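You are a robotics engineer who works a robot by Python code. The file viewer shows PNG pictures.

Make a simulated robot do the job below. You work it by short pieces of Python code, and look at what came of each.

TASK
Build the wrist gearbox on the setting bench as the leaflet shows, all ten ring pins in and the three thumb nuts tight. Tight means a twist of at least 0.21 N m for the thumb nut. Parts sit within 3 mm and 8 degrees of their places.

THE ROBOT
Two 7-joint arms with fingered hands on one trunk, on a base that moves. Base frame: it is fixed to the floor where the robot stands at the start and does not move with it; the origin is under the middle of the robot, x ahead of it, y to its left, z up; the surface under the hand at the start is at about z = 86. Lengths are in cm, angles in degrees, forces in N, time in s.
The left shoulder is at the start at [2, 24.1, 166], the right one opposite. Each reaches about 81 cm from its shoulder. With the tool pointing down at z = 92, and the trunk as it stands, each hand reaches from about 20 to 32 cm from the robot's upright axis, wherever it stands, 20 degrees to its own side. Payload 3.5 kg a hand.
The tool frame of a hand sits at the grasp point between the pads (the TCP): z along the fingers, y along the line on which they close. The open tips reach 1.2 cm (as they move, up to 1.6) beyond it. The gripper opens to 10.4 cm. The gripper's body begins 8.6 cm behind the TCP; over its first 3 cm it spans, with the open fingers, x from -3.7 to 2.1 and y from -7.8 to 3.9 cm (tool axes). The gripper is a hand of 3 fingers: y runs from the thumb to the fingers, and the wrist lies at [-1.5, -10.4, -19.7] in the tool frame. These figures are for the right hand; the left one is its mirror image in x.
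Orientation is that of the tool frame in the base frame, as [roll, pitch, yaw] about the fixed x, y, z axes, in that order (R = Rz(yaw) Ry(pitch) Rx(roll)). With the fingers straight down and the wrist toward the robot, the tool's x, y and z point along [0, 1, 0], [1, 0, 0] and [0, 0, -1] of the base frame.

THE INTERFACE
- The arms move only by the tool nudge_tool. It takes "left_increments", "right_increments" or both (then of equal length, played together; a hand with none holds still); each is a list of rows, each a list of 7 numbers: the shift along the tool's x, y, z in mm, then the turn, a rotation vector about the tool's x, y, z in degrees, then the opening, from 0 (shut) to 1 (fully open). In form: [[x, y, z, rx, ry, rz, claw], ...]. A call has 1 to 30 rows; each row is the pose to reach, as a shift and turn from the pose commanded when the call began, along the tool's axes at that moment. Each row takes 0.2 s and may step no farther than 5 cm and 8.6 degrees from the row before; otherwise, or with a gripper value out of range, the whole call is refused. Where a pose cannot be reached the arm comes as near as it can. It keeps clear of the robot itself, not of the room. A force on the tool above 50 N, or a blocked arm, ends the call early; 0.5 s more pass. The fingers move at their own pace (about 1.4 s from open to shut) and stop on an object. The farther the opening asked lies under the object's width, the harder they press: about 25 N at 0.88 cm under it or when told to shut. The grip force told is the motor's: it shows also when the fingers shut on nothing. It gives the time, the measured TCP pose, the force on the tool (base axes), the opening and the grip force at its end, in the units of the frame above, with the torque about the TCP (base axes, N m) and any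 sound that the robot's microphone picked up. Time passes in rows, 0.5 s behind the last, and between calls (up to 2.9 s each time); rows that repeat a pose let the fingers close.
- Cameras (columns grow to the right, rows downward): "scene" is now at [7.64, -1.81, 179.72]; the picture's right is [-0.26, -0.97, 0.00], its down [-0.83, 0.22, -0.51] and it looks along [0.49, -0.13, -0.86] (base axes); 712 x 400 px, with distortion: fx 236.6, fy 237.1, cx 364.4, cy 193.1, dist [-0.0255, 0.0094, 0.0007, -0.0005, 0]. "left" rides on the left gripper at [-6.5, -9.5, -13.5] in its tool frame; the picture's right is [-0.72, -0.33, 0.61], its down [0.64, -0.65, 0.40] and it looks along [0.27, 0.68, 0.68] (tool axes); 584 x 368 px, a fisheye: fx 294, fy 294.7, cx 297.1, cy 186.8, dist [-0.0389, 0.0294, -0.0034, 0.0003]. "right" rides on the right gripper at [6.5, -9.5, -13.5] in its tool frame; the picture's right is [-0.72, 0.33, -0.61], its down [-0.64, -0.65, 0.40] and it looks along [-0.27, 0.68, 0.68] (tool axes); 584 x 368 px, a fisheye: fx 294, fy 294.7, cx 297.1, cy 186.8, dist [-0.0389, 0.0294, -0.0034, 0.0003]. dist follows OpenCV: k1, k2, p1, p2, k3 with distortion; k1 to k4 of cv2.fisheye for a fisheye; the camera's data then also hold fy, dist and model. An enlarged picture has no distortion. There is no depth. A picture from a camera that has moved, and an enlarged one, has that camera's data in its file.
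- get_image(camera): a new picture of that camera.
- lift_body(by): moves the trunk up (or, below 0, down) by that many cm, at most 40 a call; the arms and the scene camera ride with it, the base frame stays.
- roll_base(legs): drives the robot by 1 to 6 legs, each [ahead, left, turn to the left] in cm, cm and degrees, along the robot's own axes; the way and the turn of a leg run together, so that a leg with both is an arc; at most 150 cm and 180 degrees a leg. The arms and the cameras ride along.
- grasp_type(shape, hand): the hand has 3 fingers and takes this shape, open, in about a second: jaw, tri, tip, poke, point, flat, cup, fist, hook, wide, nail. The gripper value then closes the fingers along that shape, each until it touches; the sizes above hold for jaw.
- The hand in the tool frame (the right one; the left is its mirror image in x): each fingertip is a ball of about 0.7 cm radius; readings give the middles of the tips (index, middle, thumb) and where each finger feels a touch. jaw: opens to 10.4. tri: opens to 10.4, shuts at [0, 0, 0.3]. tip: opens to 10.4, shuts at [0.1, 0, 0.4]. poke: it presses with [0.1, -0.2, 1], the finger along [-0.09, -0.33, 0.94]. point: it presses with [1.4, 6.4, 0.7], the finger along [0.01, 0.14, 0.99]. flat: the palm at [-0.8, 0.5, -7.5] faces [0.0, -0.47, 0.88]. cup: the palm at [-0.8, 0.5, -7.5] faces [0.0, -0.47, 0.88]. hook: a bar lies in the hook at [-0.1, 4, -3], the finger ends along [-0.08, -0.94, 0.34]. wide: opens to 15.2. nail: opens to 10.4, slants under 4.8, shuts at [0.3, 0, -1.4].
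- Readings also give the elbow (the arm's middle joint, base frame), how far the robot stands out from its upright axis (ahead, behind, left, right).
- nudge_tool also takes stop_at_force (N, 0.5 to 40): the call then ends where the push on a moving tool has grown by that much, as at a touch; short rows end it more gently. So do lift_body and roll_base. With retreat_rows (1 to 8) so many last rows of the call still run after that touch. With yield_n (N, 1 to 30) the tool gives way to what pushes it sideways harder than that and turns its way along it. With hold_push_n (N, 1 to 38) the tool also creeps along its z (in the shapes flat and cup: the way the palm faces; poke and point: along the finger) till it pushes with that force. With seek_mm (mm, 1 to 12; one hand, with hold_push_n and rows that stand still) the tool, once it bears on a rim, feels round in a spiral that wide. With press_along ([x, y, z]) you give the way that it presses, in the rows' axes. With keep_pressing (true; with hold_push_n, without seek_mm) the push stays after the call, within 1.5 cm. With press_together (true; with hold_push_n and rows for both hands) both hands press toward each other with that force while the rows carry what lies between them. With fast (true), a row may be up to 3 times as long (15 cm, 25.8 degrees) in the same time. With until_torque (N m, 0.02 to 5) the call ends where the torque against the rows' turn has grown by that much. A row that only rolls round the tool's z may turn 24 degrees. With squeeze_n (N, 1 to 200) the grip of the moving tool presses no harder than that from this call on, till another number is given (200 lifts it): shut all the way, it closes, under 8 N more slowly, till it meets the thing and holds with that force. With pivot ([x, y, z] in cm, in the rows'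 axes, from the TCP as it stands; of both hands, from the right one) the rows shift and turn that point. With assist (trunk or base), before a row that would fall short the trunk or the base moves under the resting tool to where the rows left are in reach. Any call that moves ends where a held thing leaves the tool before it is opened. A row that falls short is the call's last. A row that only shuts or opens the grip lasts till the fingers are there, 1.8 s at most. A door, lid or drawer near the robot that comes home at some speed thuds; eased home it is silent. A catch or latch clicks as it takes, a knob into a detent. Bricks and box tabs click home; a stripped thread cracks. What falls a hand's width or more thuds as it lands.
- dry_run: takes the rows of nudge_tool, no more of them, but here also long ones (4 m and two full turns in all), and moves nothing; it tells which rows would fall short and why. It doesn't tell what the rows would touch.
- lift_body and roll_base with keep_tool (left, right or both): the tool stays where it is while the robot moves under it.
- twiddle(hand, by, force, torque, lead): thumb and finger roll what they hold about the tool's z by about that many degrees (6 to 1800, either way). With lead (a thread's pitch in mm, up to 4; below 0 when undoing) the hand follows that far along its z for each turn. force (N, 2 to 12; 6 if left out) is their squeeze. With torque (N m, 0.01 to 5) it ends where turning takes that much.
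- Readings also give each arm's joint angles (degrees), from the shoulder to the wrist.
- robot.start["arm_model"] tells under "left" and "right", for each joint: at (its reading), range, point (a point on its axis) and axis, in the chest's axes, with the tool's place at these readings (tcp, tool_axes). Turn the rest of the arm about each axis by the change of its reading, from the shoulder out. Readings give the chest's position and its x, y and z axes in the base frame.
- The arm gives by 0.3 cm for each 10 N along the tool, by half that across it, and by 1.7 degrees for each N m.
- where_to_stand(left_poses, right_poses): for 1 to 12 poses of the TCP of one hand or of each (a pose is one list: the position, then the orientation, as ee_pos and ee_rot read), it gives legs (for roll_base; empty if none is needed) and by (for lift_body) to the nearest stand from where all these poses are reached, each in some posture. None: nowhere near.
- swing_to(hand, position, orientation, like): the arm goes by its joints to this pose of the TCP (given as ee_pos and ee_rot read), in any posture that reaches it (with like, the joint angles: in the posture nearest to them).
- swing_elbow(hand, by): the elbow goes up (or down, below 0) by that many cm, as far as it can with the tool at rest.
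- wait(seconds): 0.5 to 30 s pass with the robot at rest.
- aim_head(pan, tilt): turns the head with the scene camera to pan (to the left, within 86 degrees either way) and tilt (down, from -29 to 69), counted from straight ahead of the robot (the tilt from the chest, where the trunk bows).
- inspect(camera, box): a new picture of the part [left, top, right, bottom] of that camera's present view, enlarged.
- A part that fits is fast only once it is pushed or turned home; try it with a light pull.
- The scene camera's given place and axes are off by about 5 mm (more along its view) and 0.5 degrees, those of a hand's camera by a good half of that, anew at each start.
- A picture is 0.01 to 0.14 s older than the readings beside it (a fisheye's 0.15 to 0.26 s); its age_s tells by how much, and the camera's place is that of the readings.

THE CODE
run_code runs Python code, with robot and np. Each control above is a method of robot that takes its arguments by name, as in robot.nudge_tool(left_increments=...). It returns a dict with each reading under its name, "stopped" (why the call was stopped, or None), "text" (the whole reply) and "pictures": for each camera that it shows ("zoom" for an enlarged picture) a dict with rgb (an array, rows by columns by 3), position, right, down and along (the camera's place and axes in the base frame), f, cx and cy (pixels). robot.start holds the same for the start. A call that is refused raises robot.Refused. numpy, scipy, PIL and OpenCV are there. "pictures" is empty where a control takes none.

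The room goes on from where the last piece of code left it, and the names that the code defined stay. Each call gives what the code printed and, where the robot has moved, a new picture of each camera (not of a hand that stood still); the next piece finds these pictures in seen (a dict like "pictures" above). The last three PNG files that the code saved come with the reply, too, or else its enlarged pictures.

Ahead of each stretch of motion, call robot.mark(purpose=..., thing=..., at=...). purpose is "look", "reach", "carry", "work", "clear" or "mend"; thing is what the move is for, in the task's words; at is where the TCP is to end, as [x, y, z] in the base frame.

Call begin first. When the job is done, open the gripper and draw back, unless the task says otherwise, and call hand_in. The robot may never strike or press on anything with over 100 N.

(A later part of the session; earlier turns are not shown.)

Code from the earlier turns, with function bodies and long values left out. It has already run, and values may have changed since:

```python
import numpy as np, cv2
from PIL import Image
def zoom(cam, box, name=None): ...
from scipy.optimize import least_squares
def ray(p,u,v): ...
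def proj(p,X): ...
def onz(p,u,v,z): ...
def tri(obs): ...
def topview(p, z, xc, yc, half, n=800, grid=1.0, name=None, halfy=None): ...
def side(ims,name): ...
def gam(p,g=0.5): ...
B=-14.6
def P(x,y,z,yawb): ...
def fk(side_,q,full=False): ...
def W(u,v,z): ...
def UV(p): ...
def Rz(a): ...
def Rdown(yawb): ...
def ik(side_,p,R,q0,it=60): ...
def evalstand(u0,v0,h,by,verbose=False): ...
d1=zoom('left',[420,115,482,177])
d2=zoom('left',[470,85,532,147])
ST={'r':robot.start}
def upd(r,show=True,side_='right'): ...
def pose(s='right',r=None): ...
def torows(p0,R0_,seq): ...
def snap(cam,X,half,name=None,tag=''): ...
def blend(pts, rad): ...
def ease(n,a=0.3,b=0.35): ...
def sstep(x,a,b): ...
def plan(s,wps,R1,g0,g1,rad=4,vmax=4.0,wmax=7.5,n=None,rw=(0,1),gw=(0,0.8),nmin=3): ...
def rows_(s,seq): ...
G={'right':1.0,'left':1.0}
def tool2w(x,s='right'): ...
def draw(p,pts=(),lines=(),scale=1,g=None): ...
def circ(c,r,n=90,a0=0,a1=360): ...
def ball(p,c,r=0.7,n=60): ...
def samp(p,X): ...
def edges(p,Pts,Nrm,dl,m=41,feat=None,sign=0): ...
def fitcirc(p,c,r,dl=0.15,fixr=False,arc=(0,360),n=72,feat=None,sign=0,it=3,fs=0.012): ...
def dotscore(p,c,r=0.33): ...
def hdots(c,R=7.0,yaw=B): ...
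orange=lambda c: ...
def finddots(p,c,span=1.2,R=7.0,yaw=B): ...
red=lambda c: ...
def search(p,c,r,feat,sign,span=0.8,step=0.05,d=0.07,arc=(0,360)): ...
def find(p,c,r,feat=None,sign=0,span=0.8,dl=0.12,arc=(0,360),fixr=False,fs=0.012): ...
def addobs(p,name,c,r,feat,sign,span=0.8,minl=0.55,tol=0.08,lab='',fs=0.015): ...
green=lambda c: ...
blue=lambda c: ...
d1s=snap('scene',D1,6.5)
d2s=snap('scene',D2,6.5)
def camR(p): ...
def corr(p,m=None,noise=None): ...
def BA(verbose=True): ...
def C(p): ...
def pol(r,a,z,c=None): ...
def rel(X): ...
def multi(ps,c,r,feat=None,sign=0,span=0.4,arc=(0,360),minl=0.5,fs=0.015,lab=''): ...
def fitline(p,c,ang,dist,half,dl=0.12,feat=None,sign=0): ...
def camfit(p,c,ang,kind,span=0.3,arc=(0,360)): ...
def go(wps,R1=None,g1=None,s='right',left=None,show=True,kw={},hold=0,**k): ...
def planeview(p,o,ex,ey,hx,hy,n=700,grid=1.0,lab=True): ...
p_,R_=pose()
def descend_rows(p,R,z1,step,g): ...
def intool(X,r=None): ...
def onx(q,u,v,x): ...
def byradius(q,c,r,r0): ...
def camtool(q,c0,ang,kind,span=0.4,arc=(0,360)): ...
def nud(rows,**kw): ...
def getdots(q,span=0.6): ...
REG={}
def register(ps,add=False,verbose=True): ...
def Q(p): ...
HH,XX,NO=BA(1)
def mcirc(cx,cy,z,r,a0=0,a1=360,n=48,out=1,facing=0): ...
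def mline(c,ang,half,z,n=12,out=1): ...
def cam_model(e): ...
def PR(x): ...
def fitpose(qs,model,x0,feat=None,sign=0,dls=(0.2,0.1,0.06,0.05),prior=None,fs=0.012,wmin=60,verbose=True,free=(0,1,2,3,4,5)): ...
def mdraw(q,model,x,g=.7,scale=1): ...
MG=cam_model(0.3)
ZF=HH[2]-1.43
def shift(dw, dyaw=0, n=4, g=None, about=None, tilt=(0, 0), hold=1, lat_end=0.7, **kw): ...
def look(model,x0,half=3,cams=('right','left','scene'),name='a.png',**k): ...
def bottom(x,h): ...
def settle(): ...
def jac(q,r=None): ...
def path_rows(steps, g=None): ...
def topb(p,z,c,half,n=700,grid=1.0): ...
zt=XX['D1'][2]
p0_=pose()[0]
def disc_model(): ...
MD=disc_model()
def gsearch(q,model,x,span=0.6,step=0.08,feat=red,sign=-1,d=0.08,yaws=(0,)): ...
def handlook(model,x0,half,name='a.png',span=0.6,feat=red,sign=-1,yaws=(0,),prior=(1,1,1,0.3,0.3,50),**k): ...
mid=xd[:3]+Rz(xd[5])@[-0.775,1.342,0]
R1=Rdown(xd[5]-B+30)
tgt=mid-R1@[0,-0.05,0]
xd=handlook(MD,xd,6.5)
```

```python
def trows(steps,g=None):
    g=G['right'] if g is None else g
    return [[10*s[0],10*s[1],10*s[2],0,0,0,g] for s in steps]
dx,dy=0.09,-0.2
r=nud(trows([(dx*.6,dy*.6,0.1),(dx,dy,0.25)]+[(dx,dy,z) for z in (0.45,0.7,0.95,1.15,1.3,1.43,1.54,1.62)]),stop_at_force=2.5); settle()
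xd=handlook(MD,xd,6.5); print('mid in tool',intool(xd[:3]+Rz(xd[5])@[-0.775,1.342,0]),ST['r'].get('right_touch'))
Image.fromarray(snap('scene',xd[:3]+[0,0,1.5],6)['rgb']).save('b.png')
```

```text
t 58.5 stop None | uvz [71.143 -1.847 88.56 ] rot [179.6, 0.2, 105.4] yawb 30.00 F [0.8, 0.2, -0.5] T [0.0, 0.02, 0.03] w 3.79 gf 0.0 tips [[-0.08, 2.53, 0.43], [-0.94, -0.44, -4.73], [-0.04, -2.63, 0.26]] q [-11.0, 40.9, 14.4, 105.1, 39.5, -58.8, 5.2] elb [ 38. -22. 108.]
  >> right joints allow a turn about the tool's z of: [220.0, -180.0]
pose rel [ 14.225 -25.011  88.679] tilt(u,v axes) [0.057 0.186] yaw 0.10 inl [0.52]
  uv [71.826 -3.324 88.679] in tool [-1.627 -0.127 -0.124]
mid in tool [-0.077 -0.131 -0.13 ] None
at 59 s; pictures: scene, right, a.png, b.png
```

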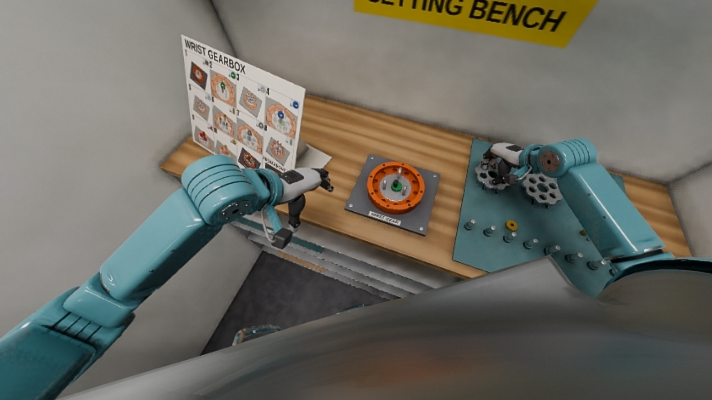

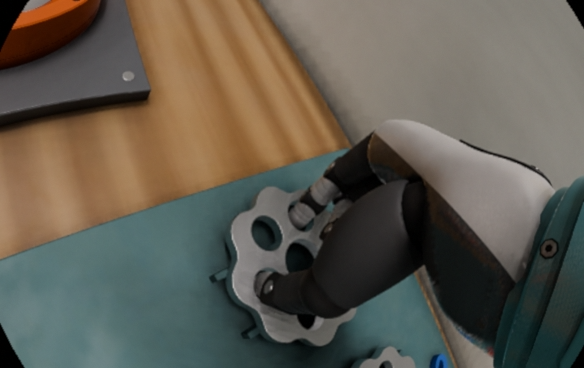

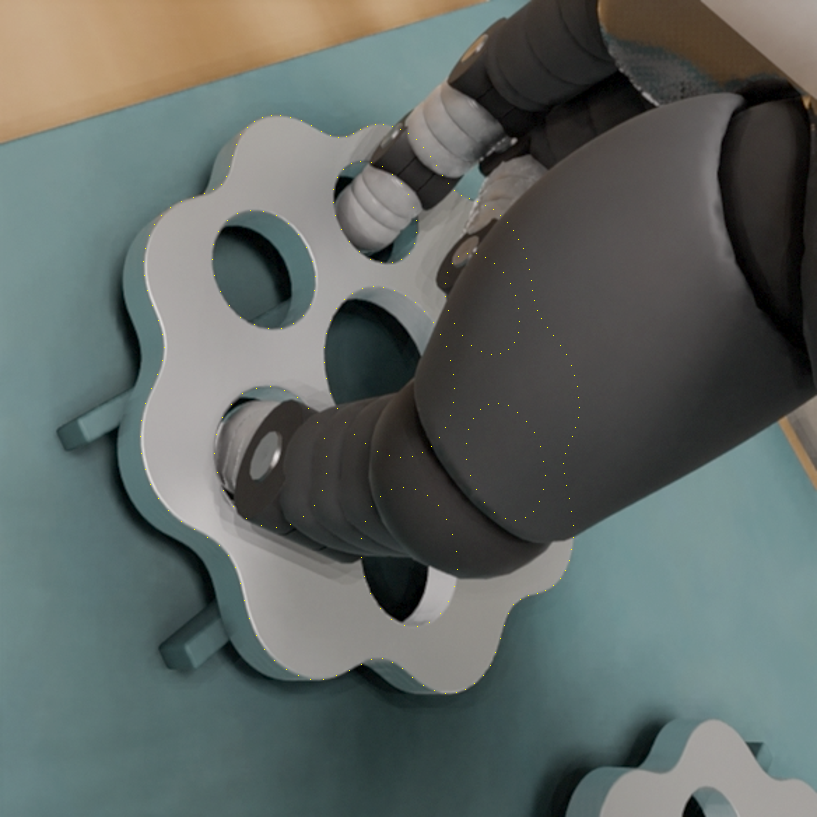

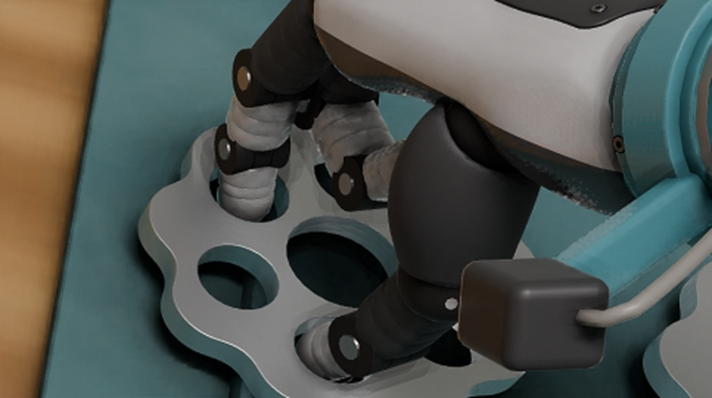

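```python
g=G['right']
r=nud([[-0.3,-0.6,-1.0,0,0,0,g],[-0.3,-0.6,-1.6,0,0,0,g],[-0.3,-0.6,-1.6,0,0,0,0],[-0.3,-0.6,-1.6,0,0,0,0]],squeeze_n=20)
xd=handlook(MD,xd,6.5,name=None); print('mid in tool',intool(xd[:3]+Rz(xd[5])@[-0.775,1.342,0]))
robot.mark(purpose='carry',thing='first disc',at=list(pol(0,0,89.8)+Rz(HH[3])@[-0.775,1.342-0.3,0]))
r=nud(trows([(0,0,-z) for z in (0.15,0.45,0.9,1.4,1.8,2.0)])); settle(); print(ST['r']['right_mean force'],ST['r']['right_torque'])
xd=handlook(MD,xd+[0,0,2,0,0,0],6.5,prior=(1,1,1,20,20,50),span=0.8); print('mid in tool',intool(xd[:3]+Rz(xd[5])@[-0.775,1.342,0]))
Image.fromarray(snap('scene',xd[:3]+[0,0,1],7)['rgb']).save('b.png')
```

```text
t 61.0 stop None | uvz [71.115 -1.937 88.8  ] rot [179.6, 0.2, 105.4] yawb 30.00 F [0.4, 0.9, 0.6] T [0.02, 0.01, 0.06] w 2.87 gf 8.3 tips [[0.02, 1.95, 0.42], [-0.77, -0.29, -5.57], [-0.05, -2.25, 0.37]] q [-11.2, 41.0, 14.5, 105.5, 39.6, -59.0, 5.3] elb [ 38. -23. 107.]
  >> left_mean force: [-0.19, -0.2, 0.01]
  >> right_mean force: [0.1, 0.51, -0.15]
  >> right_touch: [[-0.08, 1.71, 0.43], -, [0.09, -1.69, 0.24]]
  >> right joints allow a turn about the tool's z of: [220.0, -180.0]
pose rel [ 14.205 -25.054  88.625] tilt(u,v axes) [0.083 0.255] yaw -0.07 inl [0.54]
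  uv [71.806 -3.367 88.625] in tool [-1.583 -0.117  0.18 ]
mid in tool [-0.034 -0.117  0.175]
t 62.5 stop stopped in row 6 (right hand): the held thing left the tool; the commanded pose is now the measured one | uvz [71.079 -1.76  90.24 ] rot [179.6, 0.2, 105.4] yawb 30.00 F [0.4, -0.4, 0.5] T [-0.02, 0.0, 0.02] w 0.8 gf 0.0 tips [[0.13, 1.19, 0.42], [-0.93, -0.32, -4.79], [0.02, -1.38, 0.27]] q [-11.3, 42.0, 15.6, 107.4, 40.4, -61.0, 6.3] elb [ 39. -23. 108.]
  >> right joints allow a turn about the tool's z of: [220.0, -180.0]
  >> stopped in row 6 (right hand): the held thing left the tool; the commanded pose is now the measured one
[-0.4, 0.07, -0.21] [-0.02, -0.04, -0.02]
pose rel [ 13.494 -24.848  90.408] tilt(u,v axes) [-1.896 -4.146] yaw -0.38 inl [0.11]
  uv [71.094 -3.162 90.408] in tool [-1.218 -0.664 -0.189]
mid in tool [ 0.332 -0.655 -0.194]
at 63 s; pictures: scene, right, a.png, b.png
```

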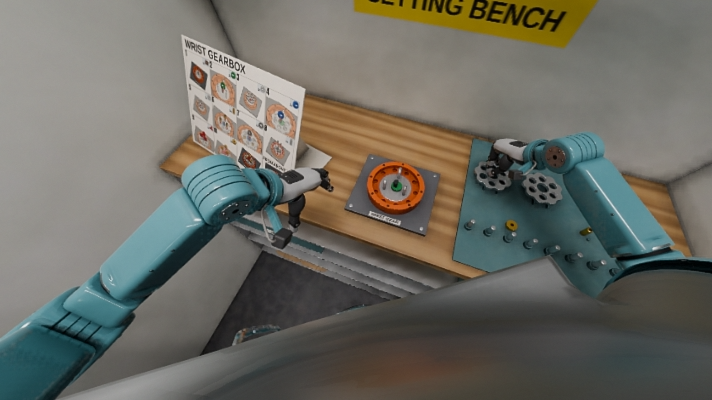

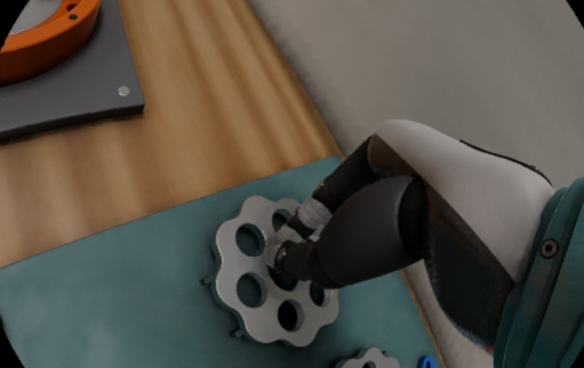

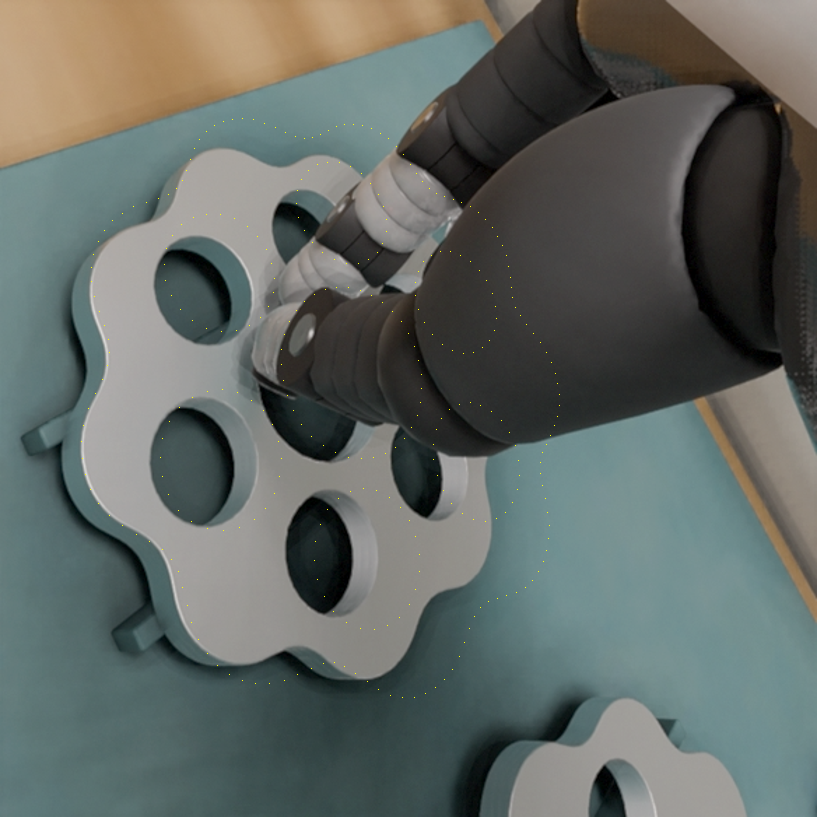

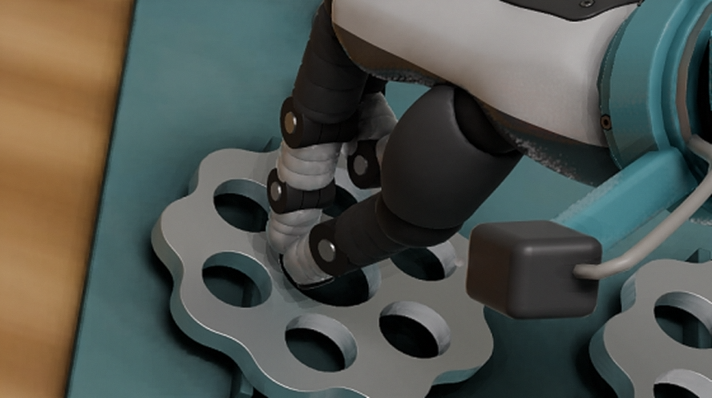

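```python
robot.mark(purpose='mend',thing='first disc',at=list(XX['D1']+Rz(HH[3])@[-0.775,1.342,0]))
r=nud([[0,0,0,0,0,0,0.36]])
xd=handlook(MD,np.r_[W(71.9,-3.35,88.65),0,0,HH[3]],6.5,span=0.8,yaws=(-4,0,4),prior=(1,1,1,5,5,50)); print('mid in tool',intool(xd[:3]+Rz(xd[5])@[-0.775,1.342,0]))
s_=snap('scene',tool2w([0,-2.6,0]),2.2); l_=snap('left',tool2w([0,0,-0.5]),4.5)
side([Image.fromarray(gam(s_,.7)['rgb']),Image.fromarray(gam(l_,.7)['rgb'])],'b.png')
p_,R_=pose(); print(R_.T@(l_['position']-p_))
```

```text
t 64.3 stop None | uvz [71.062 -1.775 90.22 ] rot [179.6, 0.2, 105.4] yawb 30.00 F [1.0, 0.5, 1.4] T [0.0, 0.01, -0.02] w 3.73 gf 0.0 tips [[-0.03, 2.62, 0.46], [-0.92, -0.34, -4.72], [0.04, -2.67, 0.35]] q [-11.3, 42.0, 15.6, 107.4, 40.3, -61.0, 6.2] elb [ 39. -23. 108.]
  >> left_mean force: [-0.05, 0.0, 0.01]
  >> right_mean force: [-0.03, -0.19, 0.08]
  >> right joints allow a turn about the tool's z of: [220.0, -180.0]
pose rel [ 14.111 -24.964  88.657] tilt(u,v axes) [-0.037  0.039] yaw -0.44 inl [0.61]
  uv [71.711 -3.277 88.657] in tool [-1.62  -0.199  1.567]
mid in tool [-0.07  -0.189  1.562]
Traceback (most recent call last):
  File "code55", line 5, in <module>
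    s_=snap('scene',tool2w([0,-2.6,0]),2.2); l_=snap('left',tool2w([0,0,-0.5]),4.5)
                                                ~~~~^^^^^^^^^^^^^^^^^^^^^^^^^^^^^^^
  File "code14", line 8, in snap
    p=dict(zoom(cam,np.round(box),name)); p['cam']=cam; p['tag']=tag
           ~~~~^^^^^^^^^^^^^^^^^^^^^^^^
  File "code2", line 2, in zoom
    r=robot.inspect(camera=cam, box=[int(x) for x in box])
Refused: -8 is not a number from 0 to 368
at 64 s; pictures: scene, right, a.png
```

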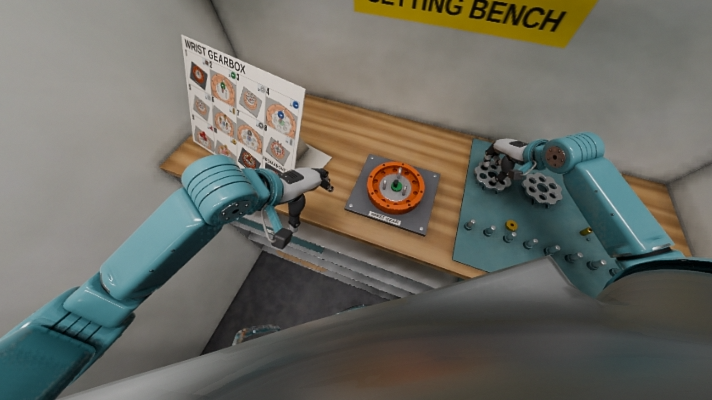

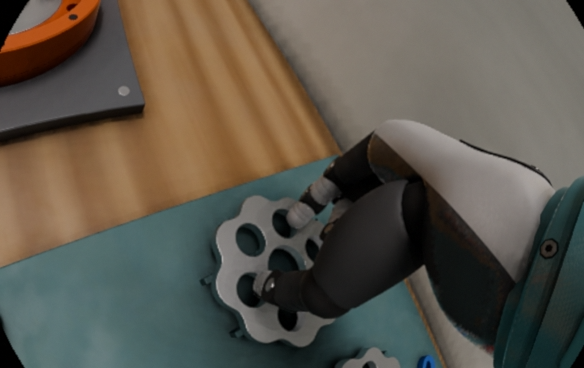

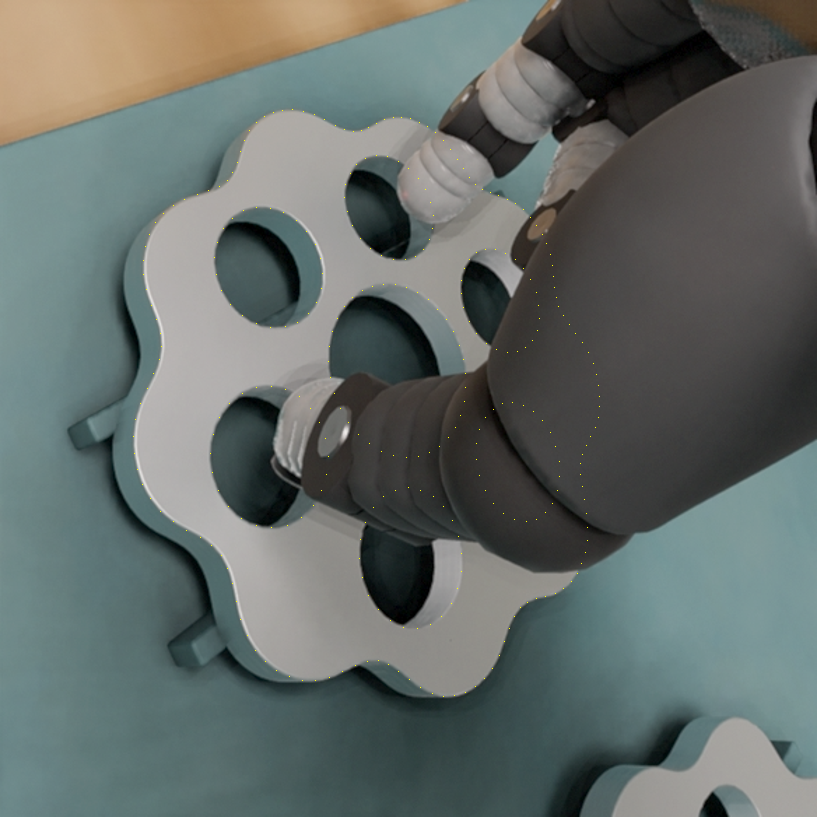

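```python
t_=snap('right',tool2w([0,-2.6,0]),2.2)
def tl(q,pts): return [tool2w(x) for x in pts]
ax=[[0,y,z] for y in (-3.5,-3,-2.5,-2) for z in (-1,-0.5,0,0.5,1)]
qs=[corr(s_,noise=REG[('scene',53.6)]),corr(t_)]
side([draw(q,tl(q,ax),g=.7,scale=1.3) for q in qs],'b.png')
p_,R_=pose(); print(R_.T@(qs[0]['position']-p_))
```

```text
[ 40.876 -32.042 -53.353]
at 64 s; pictures: b.png
```

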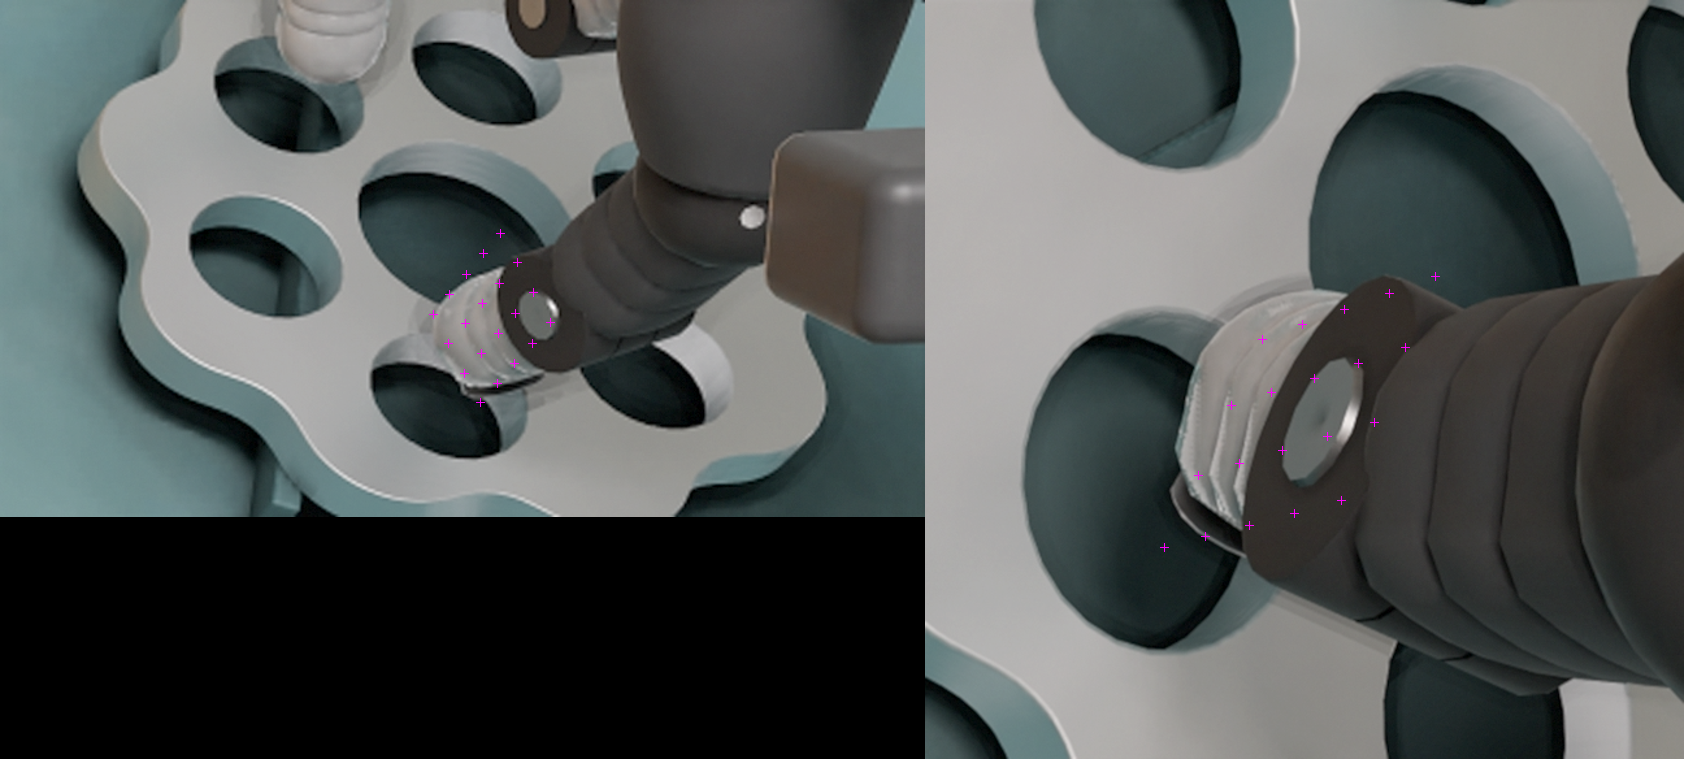

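```python
def dip(m,depth=-0.2,tilt=-3,g1=0.34):
    dx,dy,dz=m[0]+0.03,m[1]+0.06,m[2]-depth; g0=G['right']; rows=[]
    fs_=[0.06,0.16,0.3,0.46,0.62,0.75,0.85,0.93,0.98,1.0]
    for i,f in enumerate(fs_):
        fl=min(1,(i+1)/2); rows.append([10*dx*fl,10*dy*fl,10*dz*f,tilt*min(1,(i+1)/3),0,0,g0])
    return rows
r=nud(dip(intool(xd[:3]+Rz(xd[5])@[-0.775,1.342,0])),stop_at_force=3); settle()
xd=handlook(MD,xd,6.5,prior=(1,1,1,5,5,50)); print('mid in tool',intool(xd[:3]+Rz(xd[5])@[-0.775,1.342,0]),ST['r'].get('right_touch'),ST['r']['right_mean force'])
```

```text
t 66.7 stop None | uvz [71.044 -2.182 88.39 ] rot [176.9, 0.2, 105.4] yawb 30.00 F [-0.1, 0.0, 0.2] T [-0.01, 0.0, 0.0] w 3.74 gf 0.0 tips [[-0.03, 2.62, 0.46], [-0.92, -0.34, -4.72], [0.04, -2.67, 0.35]] q [-13.5, 39.5, 15.8, 105.9, 39.0, -54.9, 4.2] elb [ 38. -23. 107.]
  >> right_touch: [-, -, [-0.22, -3.67, -0.19]]
  >> right joints allow a turn about the tool's z of: [230.0, -180.0]
pose rel [ 14.036 -24.995  88.764] tilt(u,v axes) [0.067 0.182] yaw -0.39 inl [0.54]
  uv [71.637 -3.308 88.764] in tool [-1.273 -0.029 -0.372]
mid in tool [ 0.277 -0.02  -0.377] [None, None, [-0.22, -3.67, -0.16]] [0.5, -0.04, -0.12]
at 67 s; pictures: scene, right, a.png
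```

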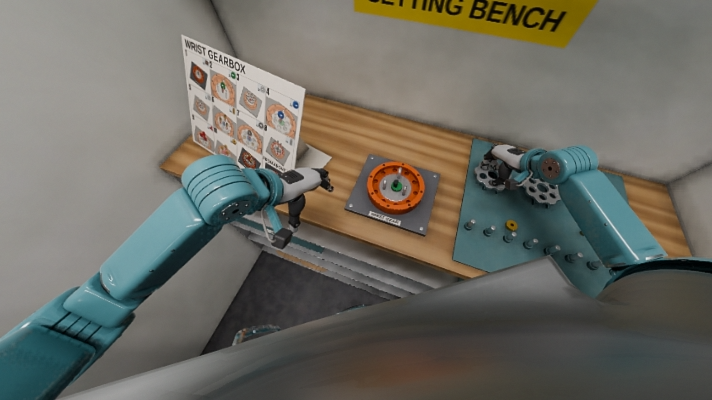

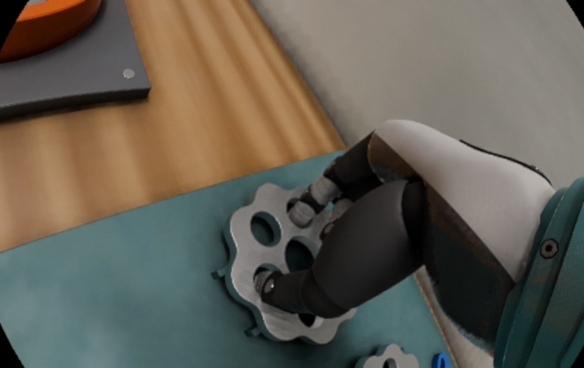

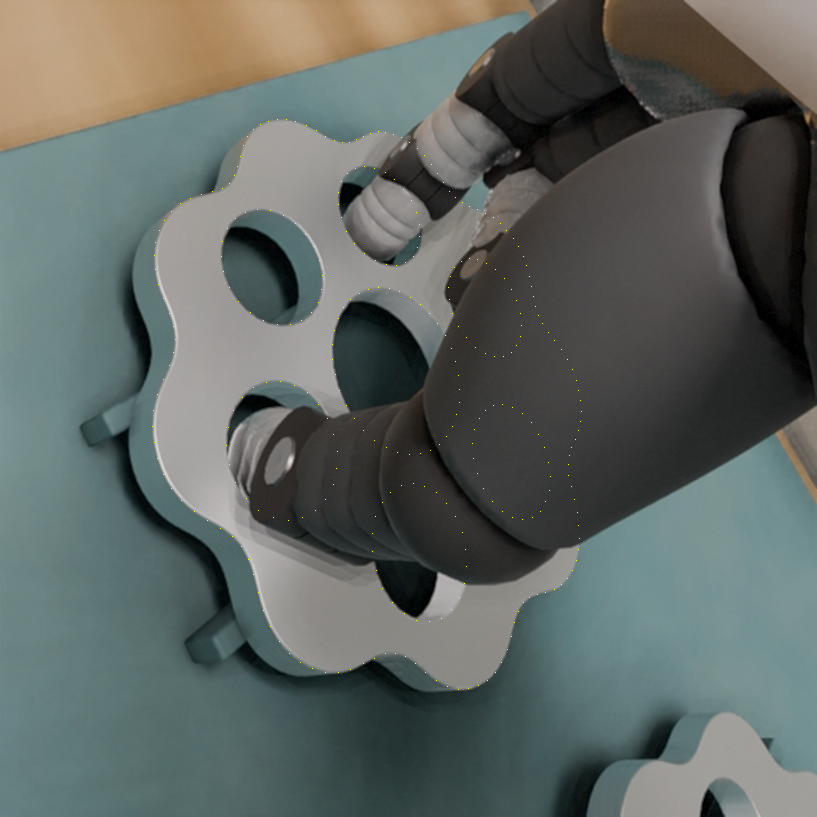

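```python
g=G['right']
r=nud([[1.5,0,0,0,0,0,g],[2.3,0,0,0,0,0,g],[2.3,0,0,0,0,0,0],[2.3,0,0,0,0,0,0]],squeeze_n=20); r=upd(robot.wait(seconds=0.6))
xd=handlook(MD,xd,6.5,prior=(1,1,1,5,5,50)); print('mid in tool',intool(xd[:3]+Rz(xd[5])@[-0.775,1.342,0]))
```

```text
t 69.2 stop None | uvz [70.895 -1.849 88.28 ] rot [176.9, 0.2, 105.4] yawb 30.00 F [0.4, -0.4, -0.3] T [0.02, 0.03, 0.06] w 2.82 gf 9.4 tips [[0.02, 2.12, 0.39], [-0.91, -0.4, -5.47], [-0.01, -2.09, 0.33]] q [-13.5, 39.3, 15.6, 106.3, 38.6, -55.1, 4.5] elb [ 37. -23. 107.]
  >> left_mean force: [-0.14, 0.33, 0.49]
  >> right_mean force: [-0.19, -0.34, -0.32]
  >> right_touch: [[0.02, 1.64, 0.36], -, [0.09, -1.57, 0.24]]
  >> right joints allow a turn about the tool's z of: [230.0, -180.0]
t 69.8 stop None | uvz [70.895 -1.849 88.28 ] rot [176.9, 0.2, 105.4] yawb 30.00 F [-1.0, 0.8, 0.0] T [0.0, 0.0, 0.04] w 2.86 gf 9.2 tips [[0.02, 2.12, 0.39], [-0.88, -0.29, -5.8], [-0.01, -2.09, 0.33]] q [-13.5, 39.3, 15.6, 106.2, 38.6, -55.1, 4.5] elb [ 37. -23. 107.]
  >> left_mean force: [-0.08, 0.37, -0.27]
  >> right_mean force: [0.42, 0.32, 0.08]
  >> right_touch: [[-0.06, 1.54, 0.31], -, [0.11, -1.58, 0.29]]
pose rel [ 13.979 -24.955  88.653] tilt(u,v axes) [-0.    0.16] yaw -0.77 inl [0.52]
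  uv [71.58  -3.268 88.653] in tool [-1.572 -0.096 -0.373]
mid in tool [-0.023 -0.077 -0.377]
at 70 s; pictures: scene, right, a.png
```

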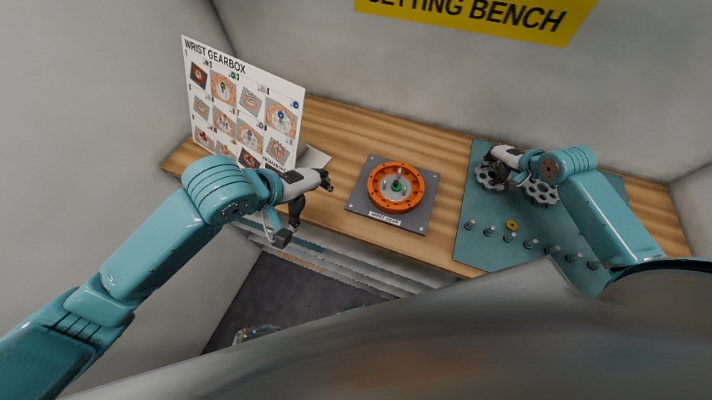

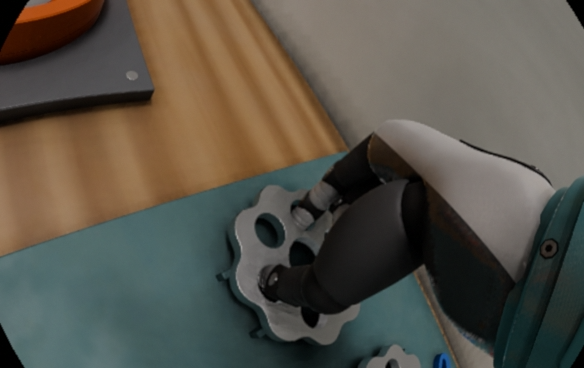

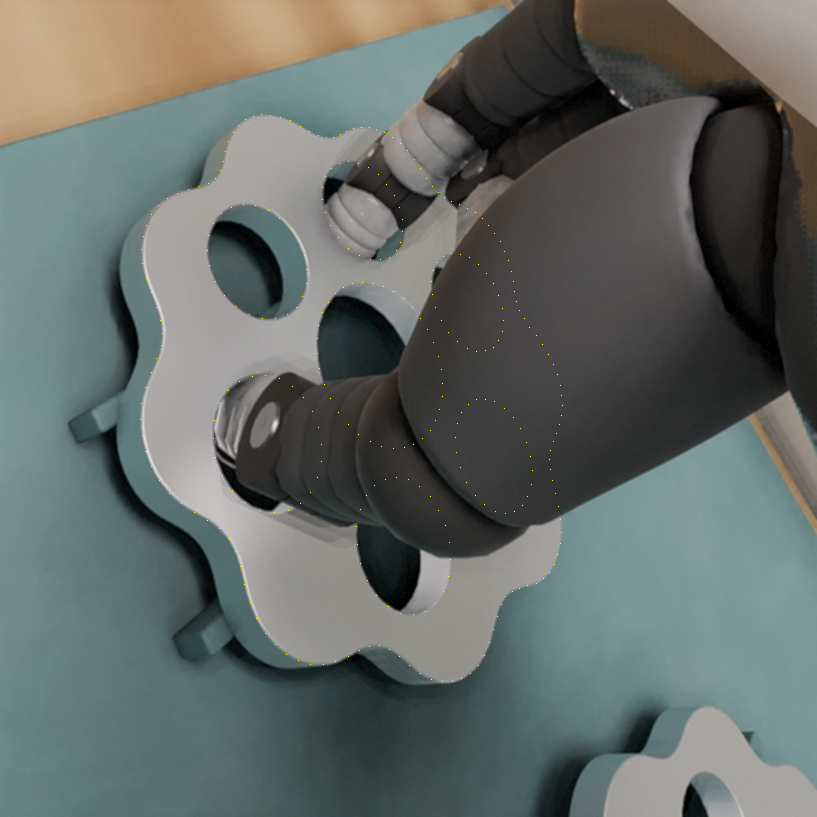

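```python
def up_rows(zs,g=None):
    p0,R0_=pose(); g=G['right'] if g is None else g
    return rows_('right',[(p0+[0,0,z],R0_,g) for z in zs])
robot.mark(purpose='carry',thing='first disc',at=list(pol(0,0,89.8)+Rz(HH[3])@[-0.775,1.342-0.3,0]))
r=nud(up_rows([0.1,0.25,0.45,0.65,0.85,0.95]),squeeze_n=30); r=upd(robot.wait(seconds=0.6))
xd=handlook(MD,xd+[0,0,0.6,0,0,0],6.5,prior=(1,1,1,20,20,50),span=0.8); print('mid in tool',intool(xd[:3]+PR(xd)@[-0.775,1.342,0]))
Image.fromarray(snap('scene',xd[:3]+[0,0,1],7)['rgb']).save('b.png')
```

```text
t 71.4 stop None | uvz [70.872 -1.721 89.35 ] rot [176.9, 0.1, 105.3] yawb 29.90 F [0.1, 0.0, -2.5] T [0.01, -0.01, -0.04] w 2.67 gf 24.7 tips [[0.32, 1.96, 0.37], [-0.9, -0.2, -5.87], [-0.1, -2.03, 0.27]] q [-13.7, 39.9, 16.4, 107.8, 38.9, -56.6, 5.3] elb [ 38. -23. 107.]
  >> right_touch: [[0.26, 1.57, 0.41], -, [-0.03, -1.58, 0.3]]
  >> right joints allow a turn about the tool's z of: [230.0, -180.0]
t 72.0 stop None | uvz [70.872 -1.721 89.35 ] rot [176.9, 0.2, 105.3] yawb 29.90 F [0.4, -1.2, -2.7] T [0.03, 0.01, -0.04] w 2.61 gf 25.0 tips [[0.32, 1.96, 0.37], [-0.9, -0.2, -5.87], [-0.1, -2.03, 0.27]] q [-13.6, 39.9, 16.4, 107.8, 38.9, -56.6, 5.3] elb [ 38. -23. 107.]
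  >> left_mean force: [-0.04, 0.06, 0.12]
  >> right_mean force: [-0.22, -0.28, -2.21]
  >> right_touch: [[0.3, 1.66, 0.34], -, [0.02, -1.55, 0.25]]
pose rel [ 14.145 -24.824  89.321] tilt(u,v axes) [8.294 4.49 ] yaw 3.83 inl [0.5]
  uv [71.746 -3.137 89.321] in tool [-1.663  0.05   0.037]
mid in tool [-0.139 -0.044 -0.226]
at 72 s; pictures: scene, right, a.png, b.png
```

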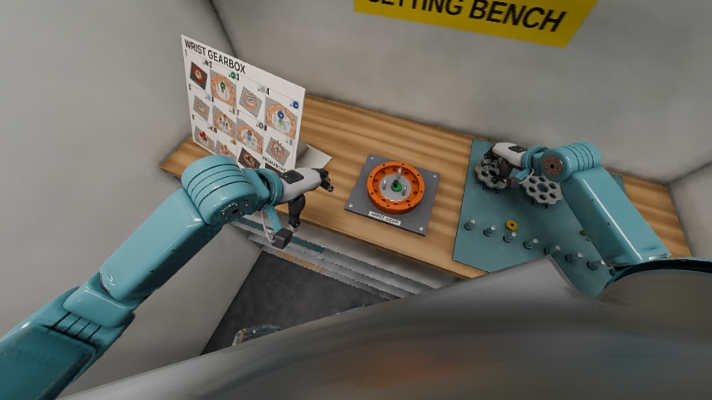

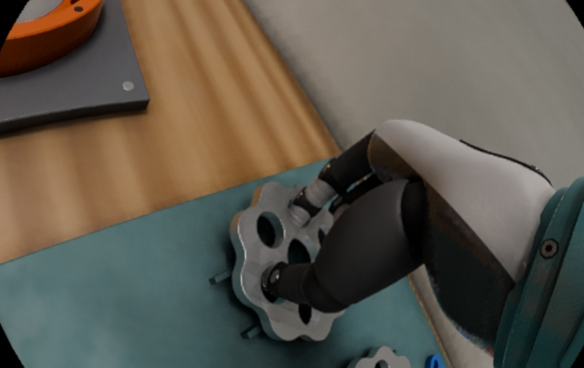

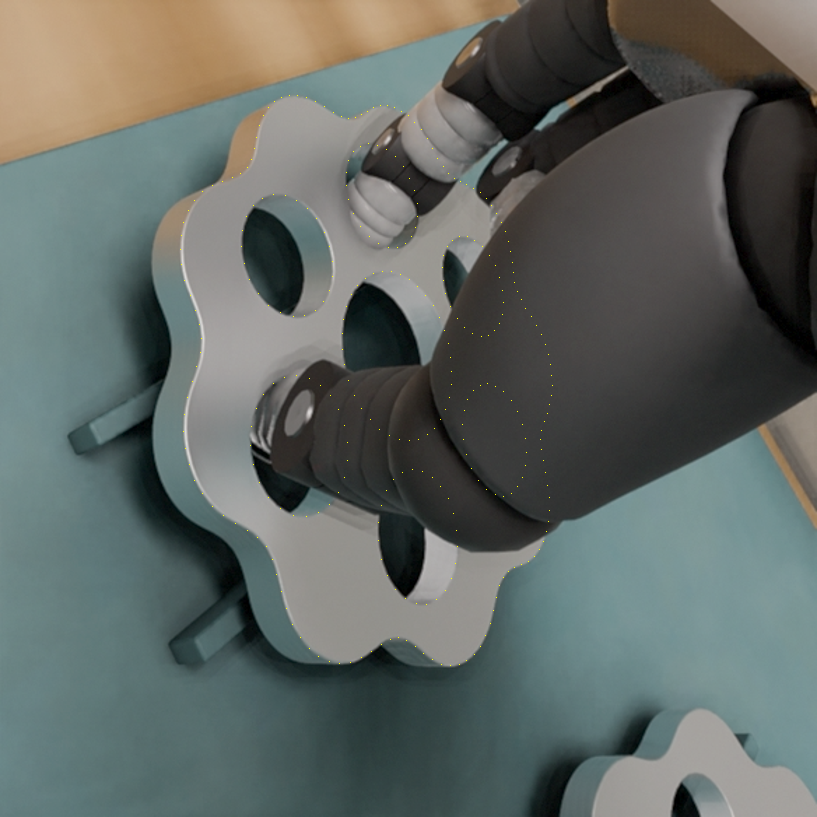

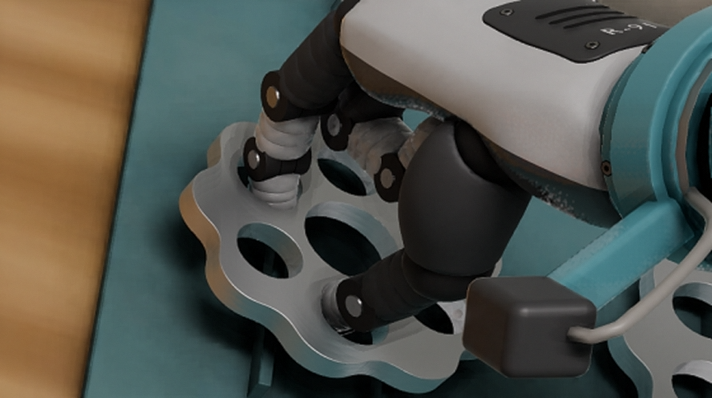

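```python
robot.mark(purpose='mend',thing='first disc',at=list(xd[:3]))
r=nud(up_rows([-0.2,-0.5,-0.75,-0.9,-0.98]),stop_at_force=5)
r=nud([[0,0,0,0,0,0,0.345]])
xd=handlook(MD,np.r_[W(71.65,-3.25,88.65),0,0,HH[3]+1],6.5,prior=(1,1,1,5,5,50),span=0.6,yaws=(-3,0,3))
def discgrip(x,hole,val,swap=False):
    # thumb in the hole, index in the notch (swap: the other way round)
    Rd=Rz(x[5]); e=lambda a:Rd@np.array([np.cos(np.radians(a)),np.sin(np.radians(a)),0])
    hc=x[:3]+3.1*e(hole); vb=x[:3]+(4.63+0.66)*e(val); d=(vb-hc)/np.linalg.norm(vb-hc); hb=hc+0.40*d
    mid=(hb+vb)/2; d=-d if swap else d
    return mid,np.degrees(np.arctan2(d[1],d[0]))-B,np.linalg.norm(vb-hb)
mid,ps,sep=discgrip(xd,300,110); print(UV(mid),ps,sep)
p0_=pose()[0]; R1=Rdown(ps); tgt=mid+[0,0,2.2]
seq=plan('right',[p0_+[0,0,5],mid+[0,0,5.5],tgt],R1,G['right'],0.7,rad=1.5,vmax=2,rw=(0.25,0.8),gw=(0.25,0.8)); print(len(seq))
print(robot.dry_run(right_increments=rows_('right',seq[:30]))['text'])
```

```text
t 73.2 stop None | uvz [70.861 -1.755 88.51 ] rot [176.9, 0.2, 105.4] yawb 30.00 F [0.4, 1.3, -1.1] T [-0.03, 0.07, 0.03] w 2.6 gf 25.2 tips [[0.32, 1.96, 0.37], [-0.9, -0.2, -5.87], [0.08, -1.99, 0.26]] q [-13.4, 39.4, 15.7, 106.3, 38.6, -55.2, 4.6] elb [ 38. -23. 107.]
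  >> right_touch: [[0.3, 1.56, 0.42], -, [0.21, -1.72, 0.21]]
  >> right joints allow a turn about the tool's z of: [230.0, -180.0]
t 74.5 stop None | uvz [70.95  -1.701 88.34 ] rot [176.9, 0.2, 105.4] yawb 30.00 F [0.3, 0.7, 0.6] T [0.01, 0.03, 0.01] w 3.56 gf 0.1 tips [[0.08, 2.51, 0.41], [-0.88, -0.44, -5.23], [0.12, -2.54, 0.28]] q [-13.4, 39.3, 15.6, 106.2, 38.6, -55.1, 4.6] elb [ 38. -23. 107.]
  >> left_mean force: [0.06, -0.18, -0.05]
  >> right_mean force: [0.33, -0.09, -0.11]
  >> right_touch: [-, -, [-0.07, -3.6, -0.16]]
  >> right joints allow a turn about the tool's z of: [230.0, -180.0]
pose rel [ 14.093 -24.694  88.728] tilt(u,v axes) [0.091 0.122] yaw 0.34 inl [0.54]
  uv [71.694 -3.007 88.728] in tool [-1.505  0.012 -0.383]
[71.475 -1.682 88.728] 114.08273672437568 7.960252668627571
38
every row is in reach
right fingertips at the last pose, as now bent (base frame): [[68.1, -17.3, 91.3], [69.6, -19.9, 97.0], [69.0, -22.3, 91.4]]
at 74 s; pictures: scene, right, a.png
```

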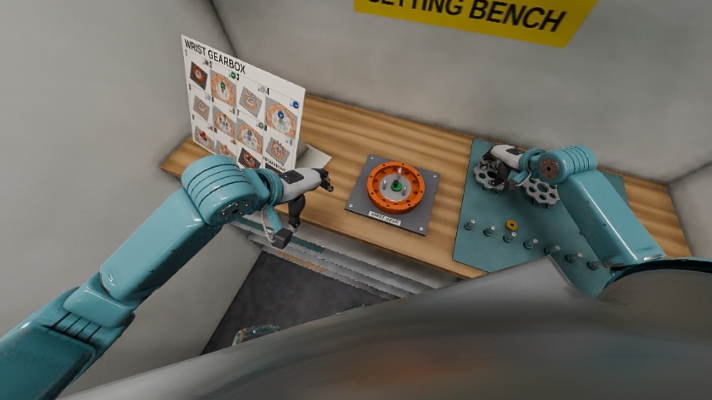

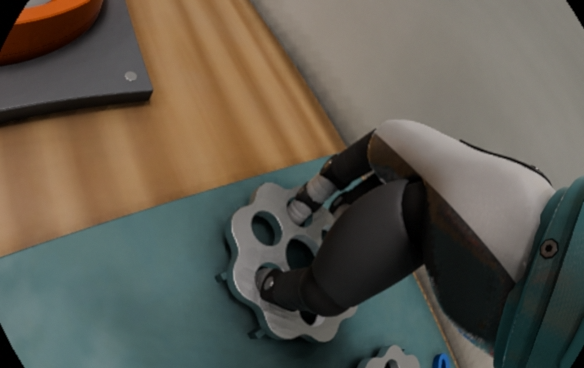

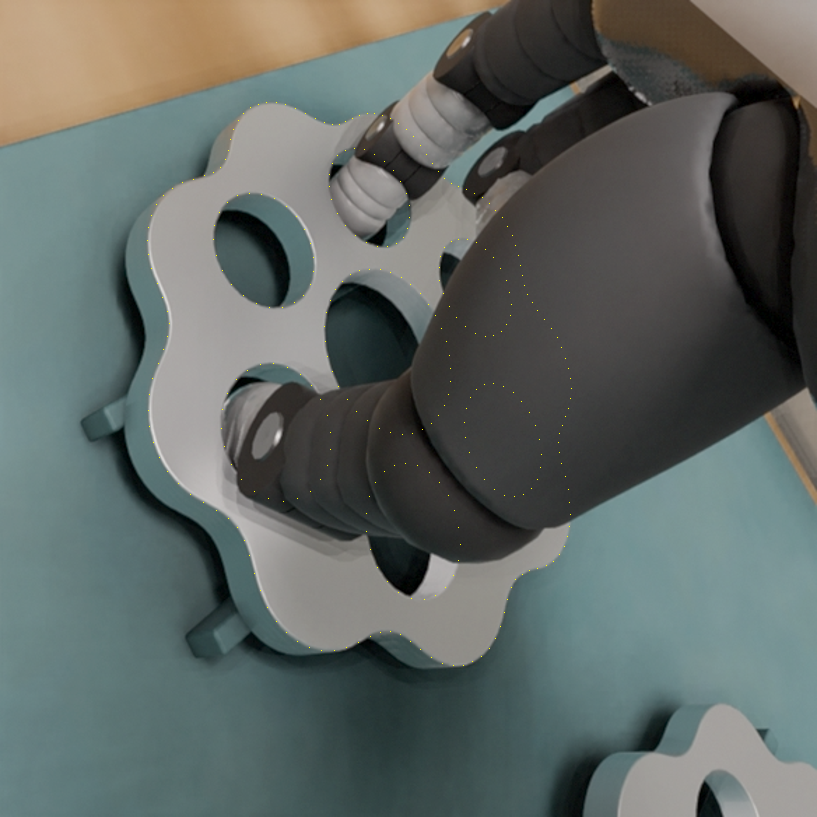

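```python
ye=lambda c:c[...,0]+c[...,1]-2*c[...,2]
p=C(d1s); print('sleeve base',UV(onz(p,356,52,86.8)))
mid,ps,sep=discgrip(xd,180,350); print(UV(mid),ps,sep)
robot.mark(purpose='mend',thing='first disc',at=list(mid))
p0_=pose()[0]; R1=Rdown(ps); tgt=mid+[0,0,2.0]-R1@[0,-0.05,0]
r=go([p0_+[0,0,3.6],tgt+[0,0,1.4],tgt],R1,0.70,rad=0.8,vmax=0.9,rw=(0.3,0.85),gw=(0.28,0.6)); settle()
xd=handlook(MD,xd,6.5,prior=(1,1,1,5,5,50)); mid,ps,sep=discgrip(xd,180,350); print('mid in tool',intool(mid),ps,ST['r']['right_fingertips'],ST['r']['right_width'])
Image.fromarray(snap('scene',xd[:3]+[0,0,1],8)['rgb']).save('b.png')
```

```text
sleeve base [79.789 -2.772 86.8  ]
[72.951 -3.48  88.728] -5.917263275624366 7.96025266862757
t 78.2 stop None | uvz [72.912 -3.483 90.74 ] rot [179.9, -0.3, 69.6] yawb -5.80 F [-0.3, -0.5, -0.4] T [0.01, 0.0, 0.01] w 7.41 gf 0.1 tips [[-0.04, 4.22, 0.33], [-0.85, -0.36, -4.67], [0.02, -4.53, 0.32]] q [-2.4, 30.0, 15.7, 109.5, 10.4, -78.2, 36.3] elb [ 39. -17. 104.]
  >> right joints allow a turn about the tool's z of: [180.0, -200.0]
pose rel [ 14.19  -24.62   88.545] tilt(u,v axes) [-0.002 -0.025] yaw 0.33 inl [0.79]
  uv [71.79  -2.933 88.545] in tool [ 0.442 -1.183  2.185]
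mid in tool [0.098 0.115 2.185] -5.932322819488606 [[-0.04, 4.22, 0.33], [-0.85, -0.36, -4.67], [0.02, -4.53, 0.32]] 7.41
at 79 s; pictures: scene, right, a.png, b.png
```

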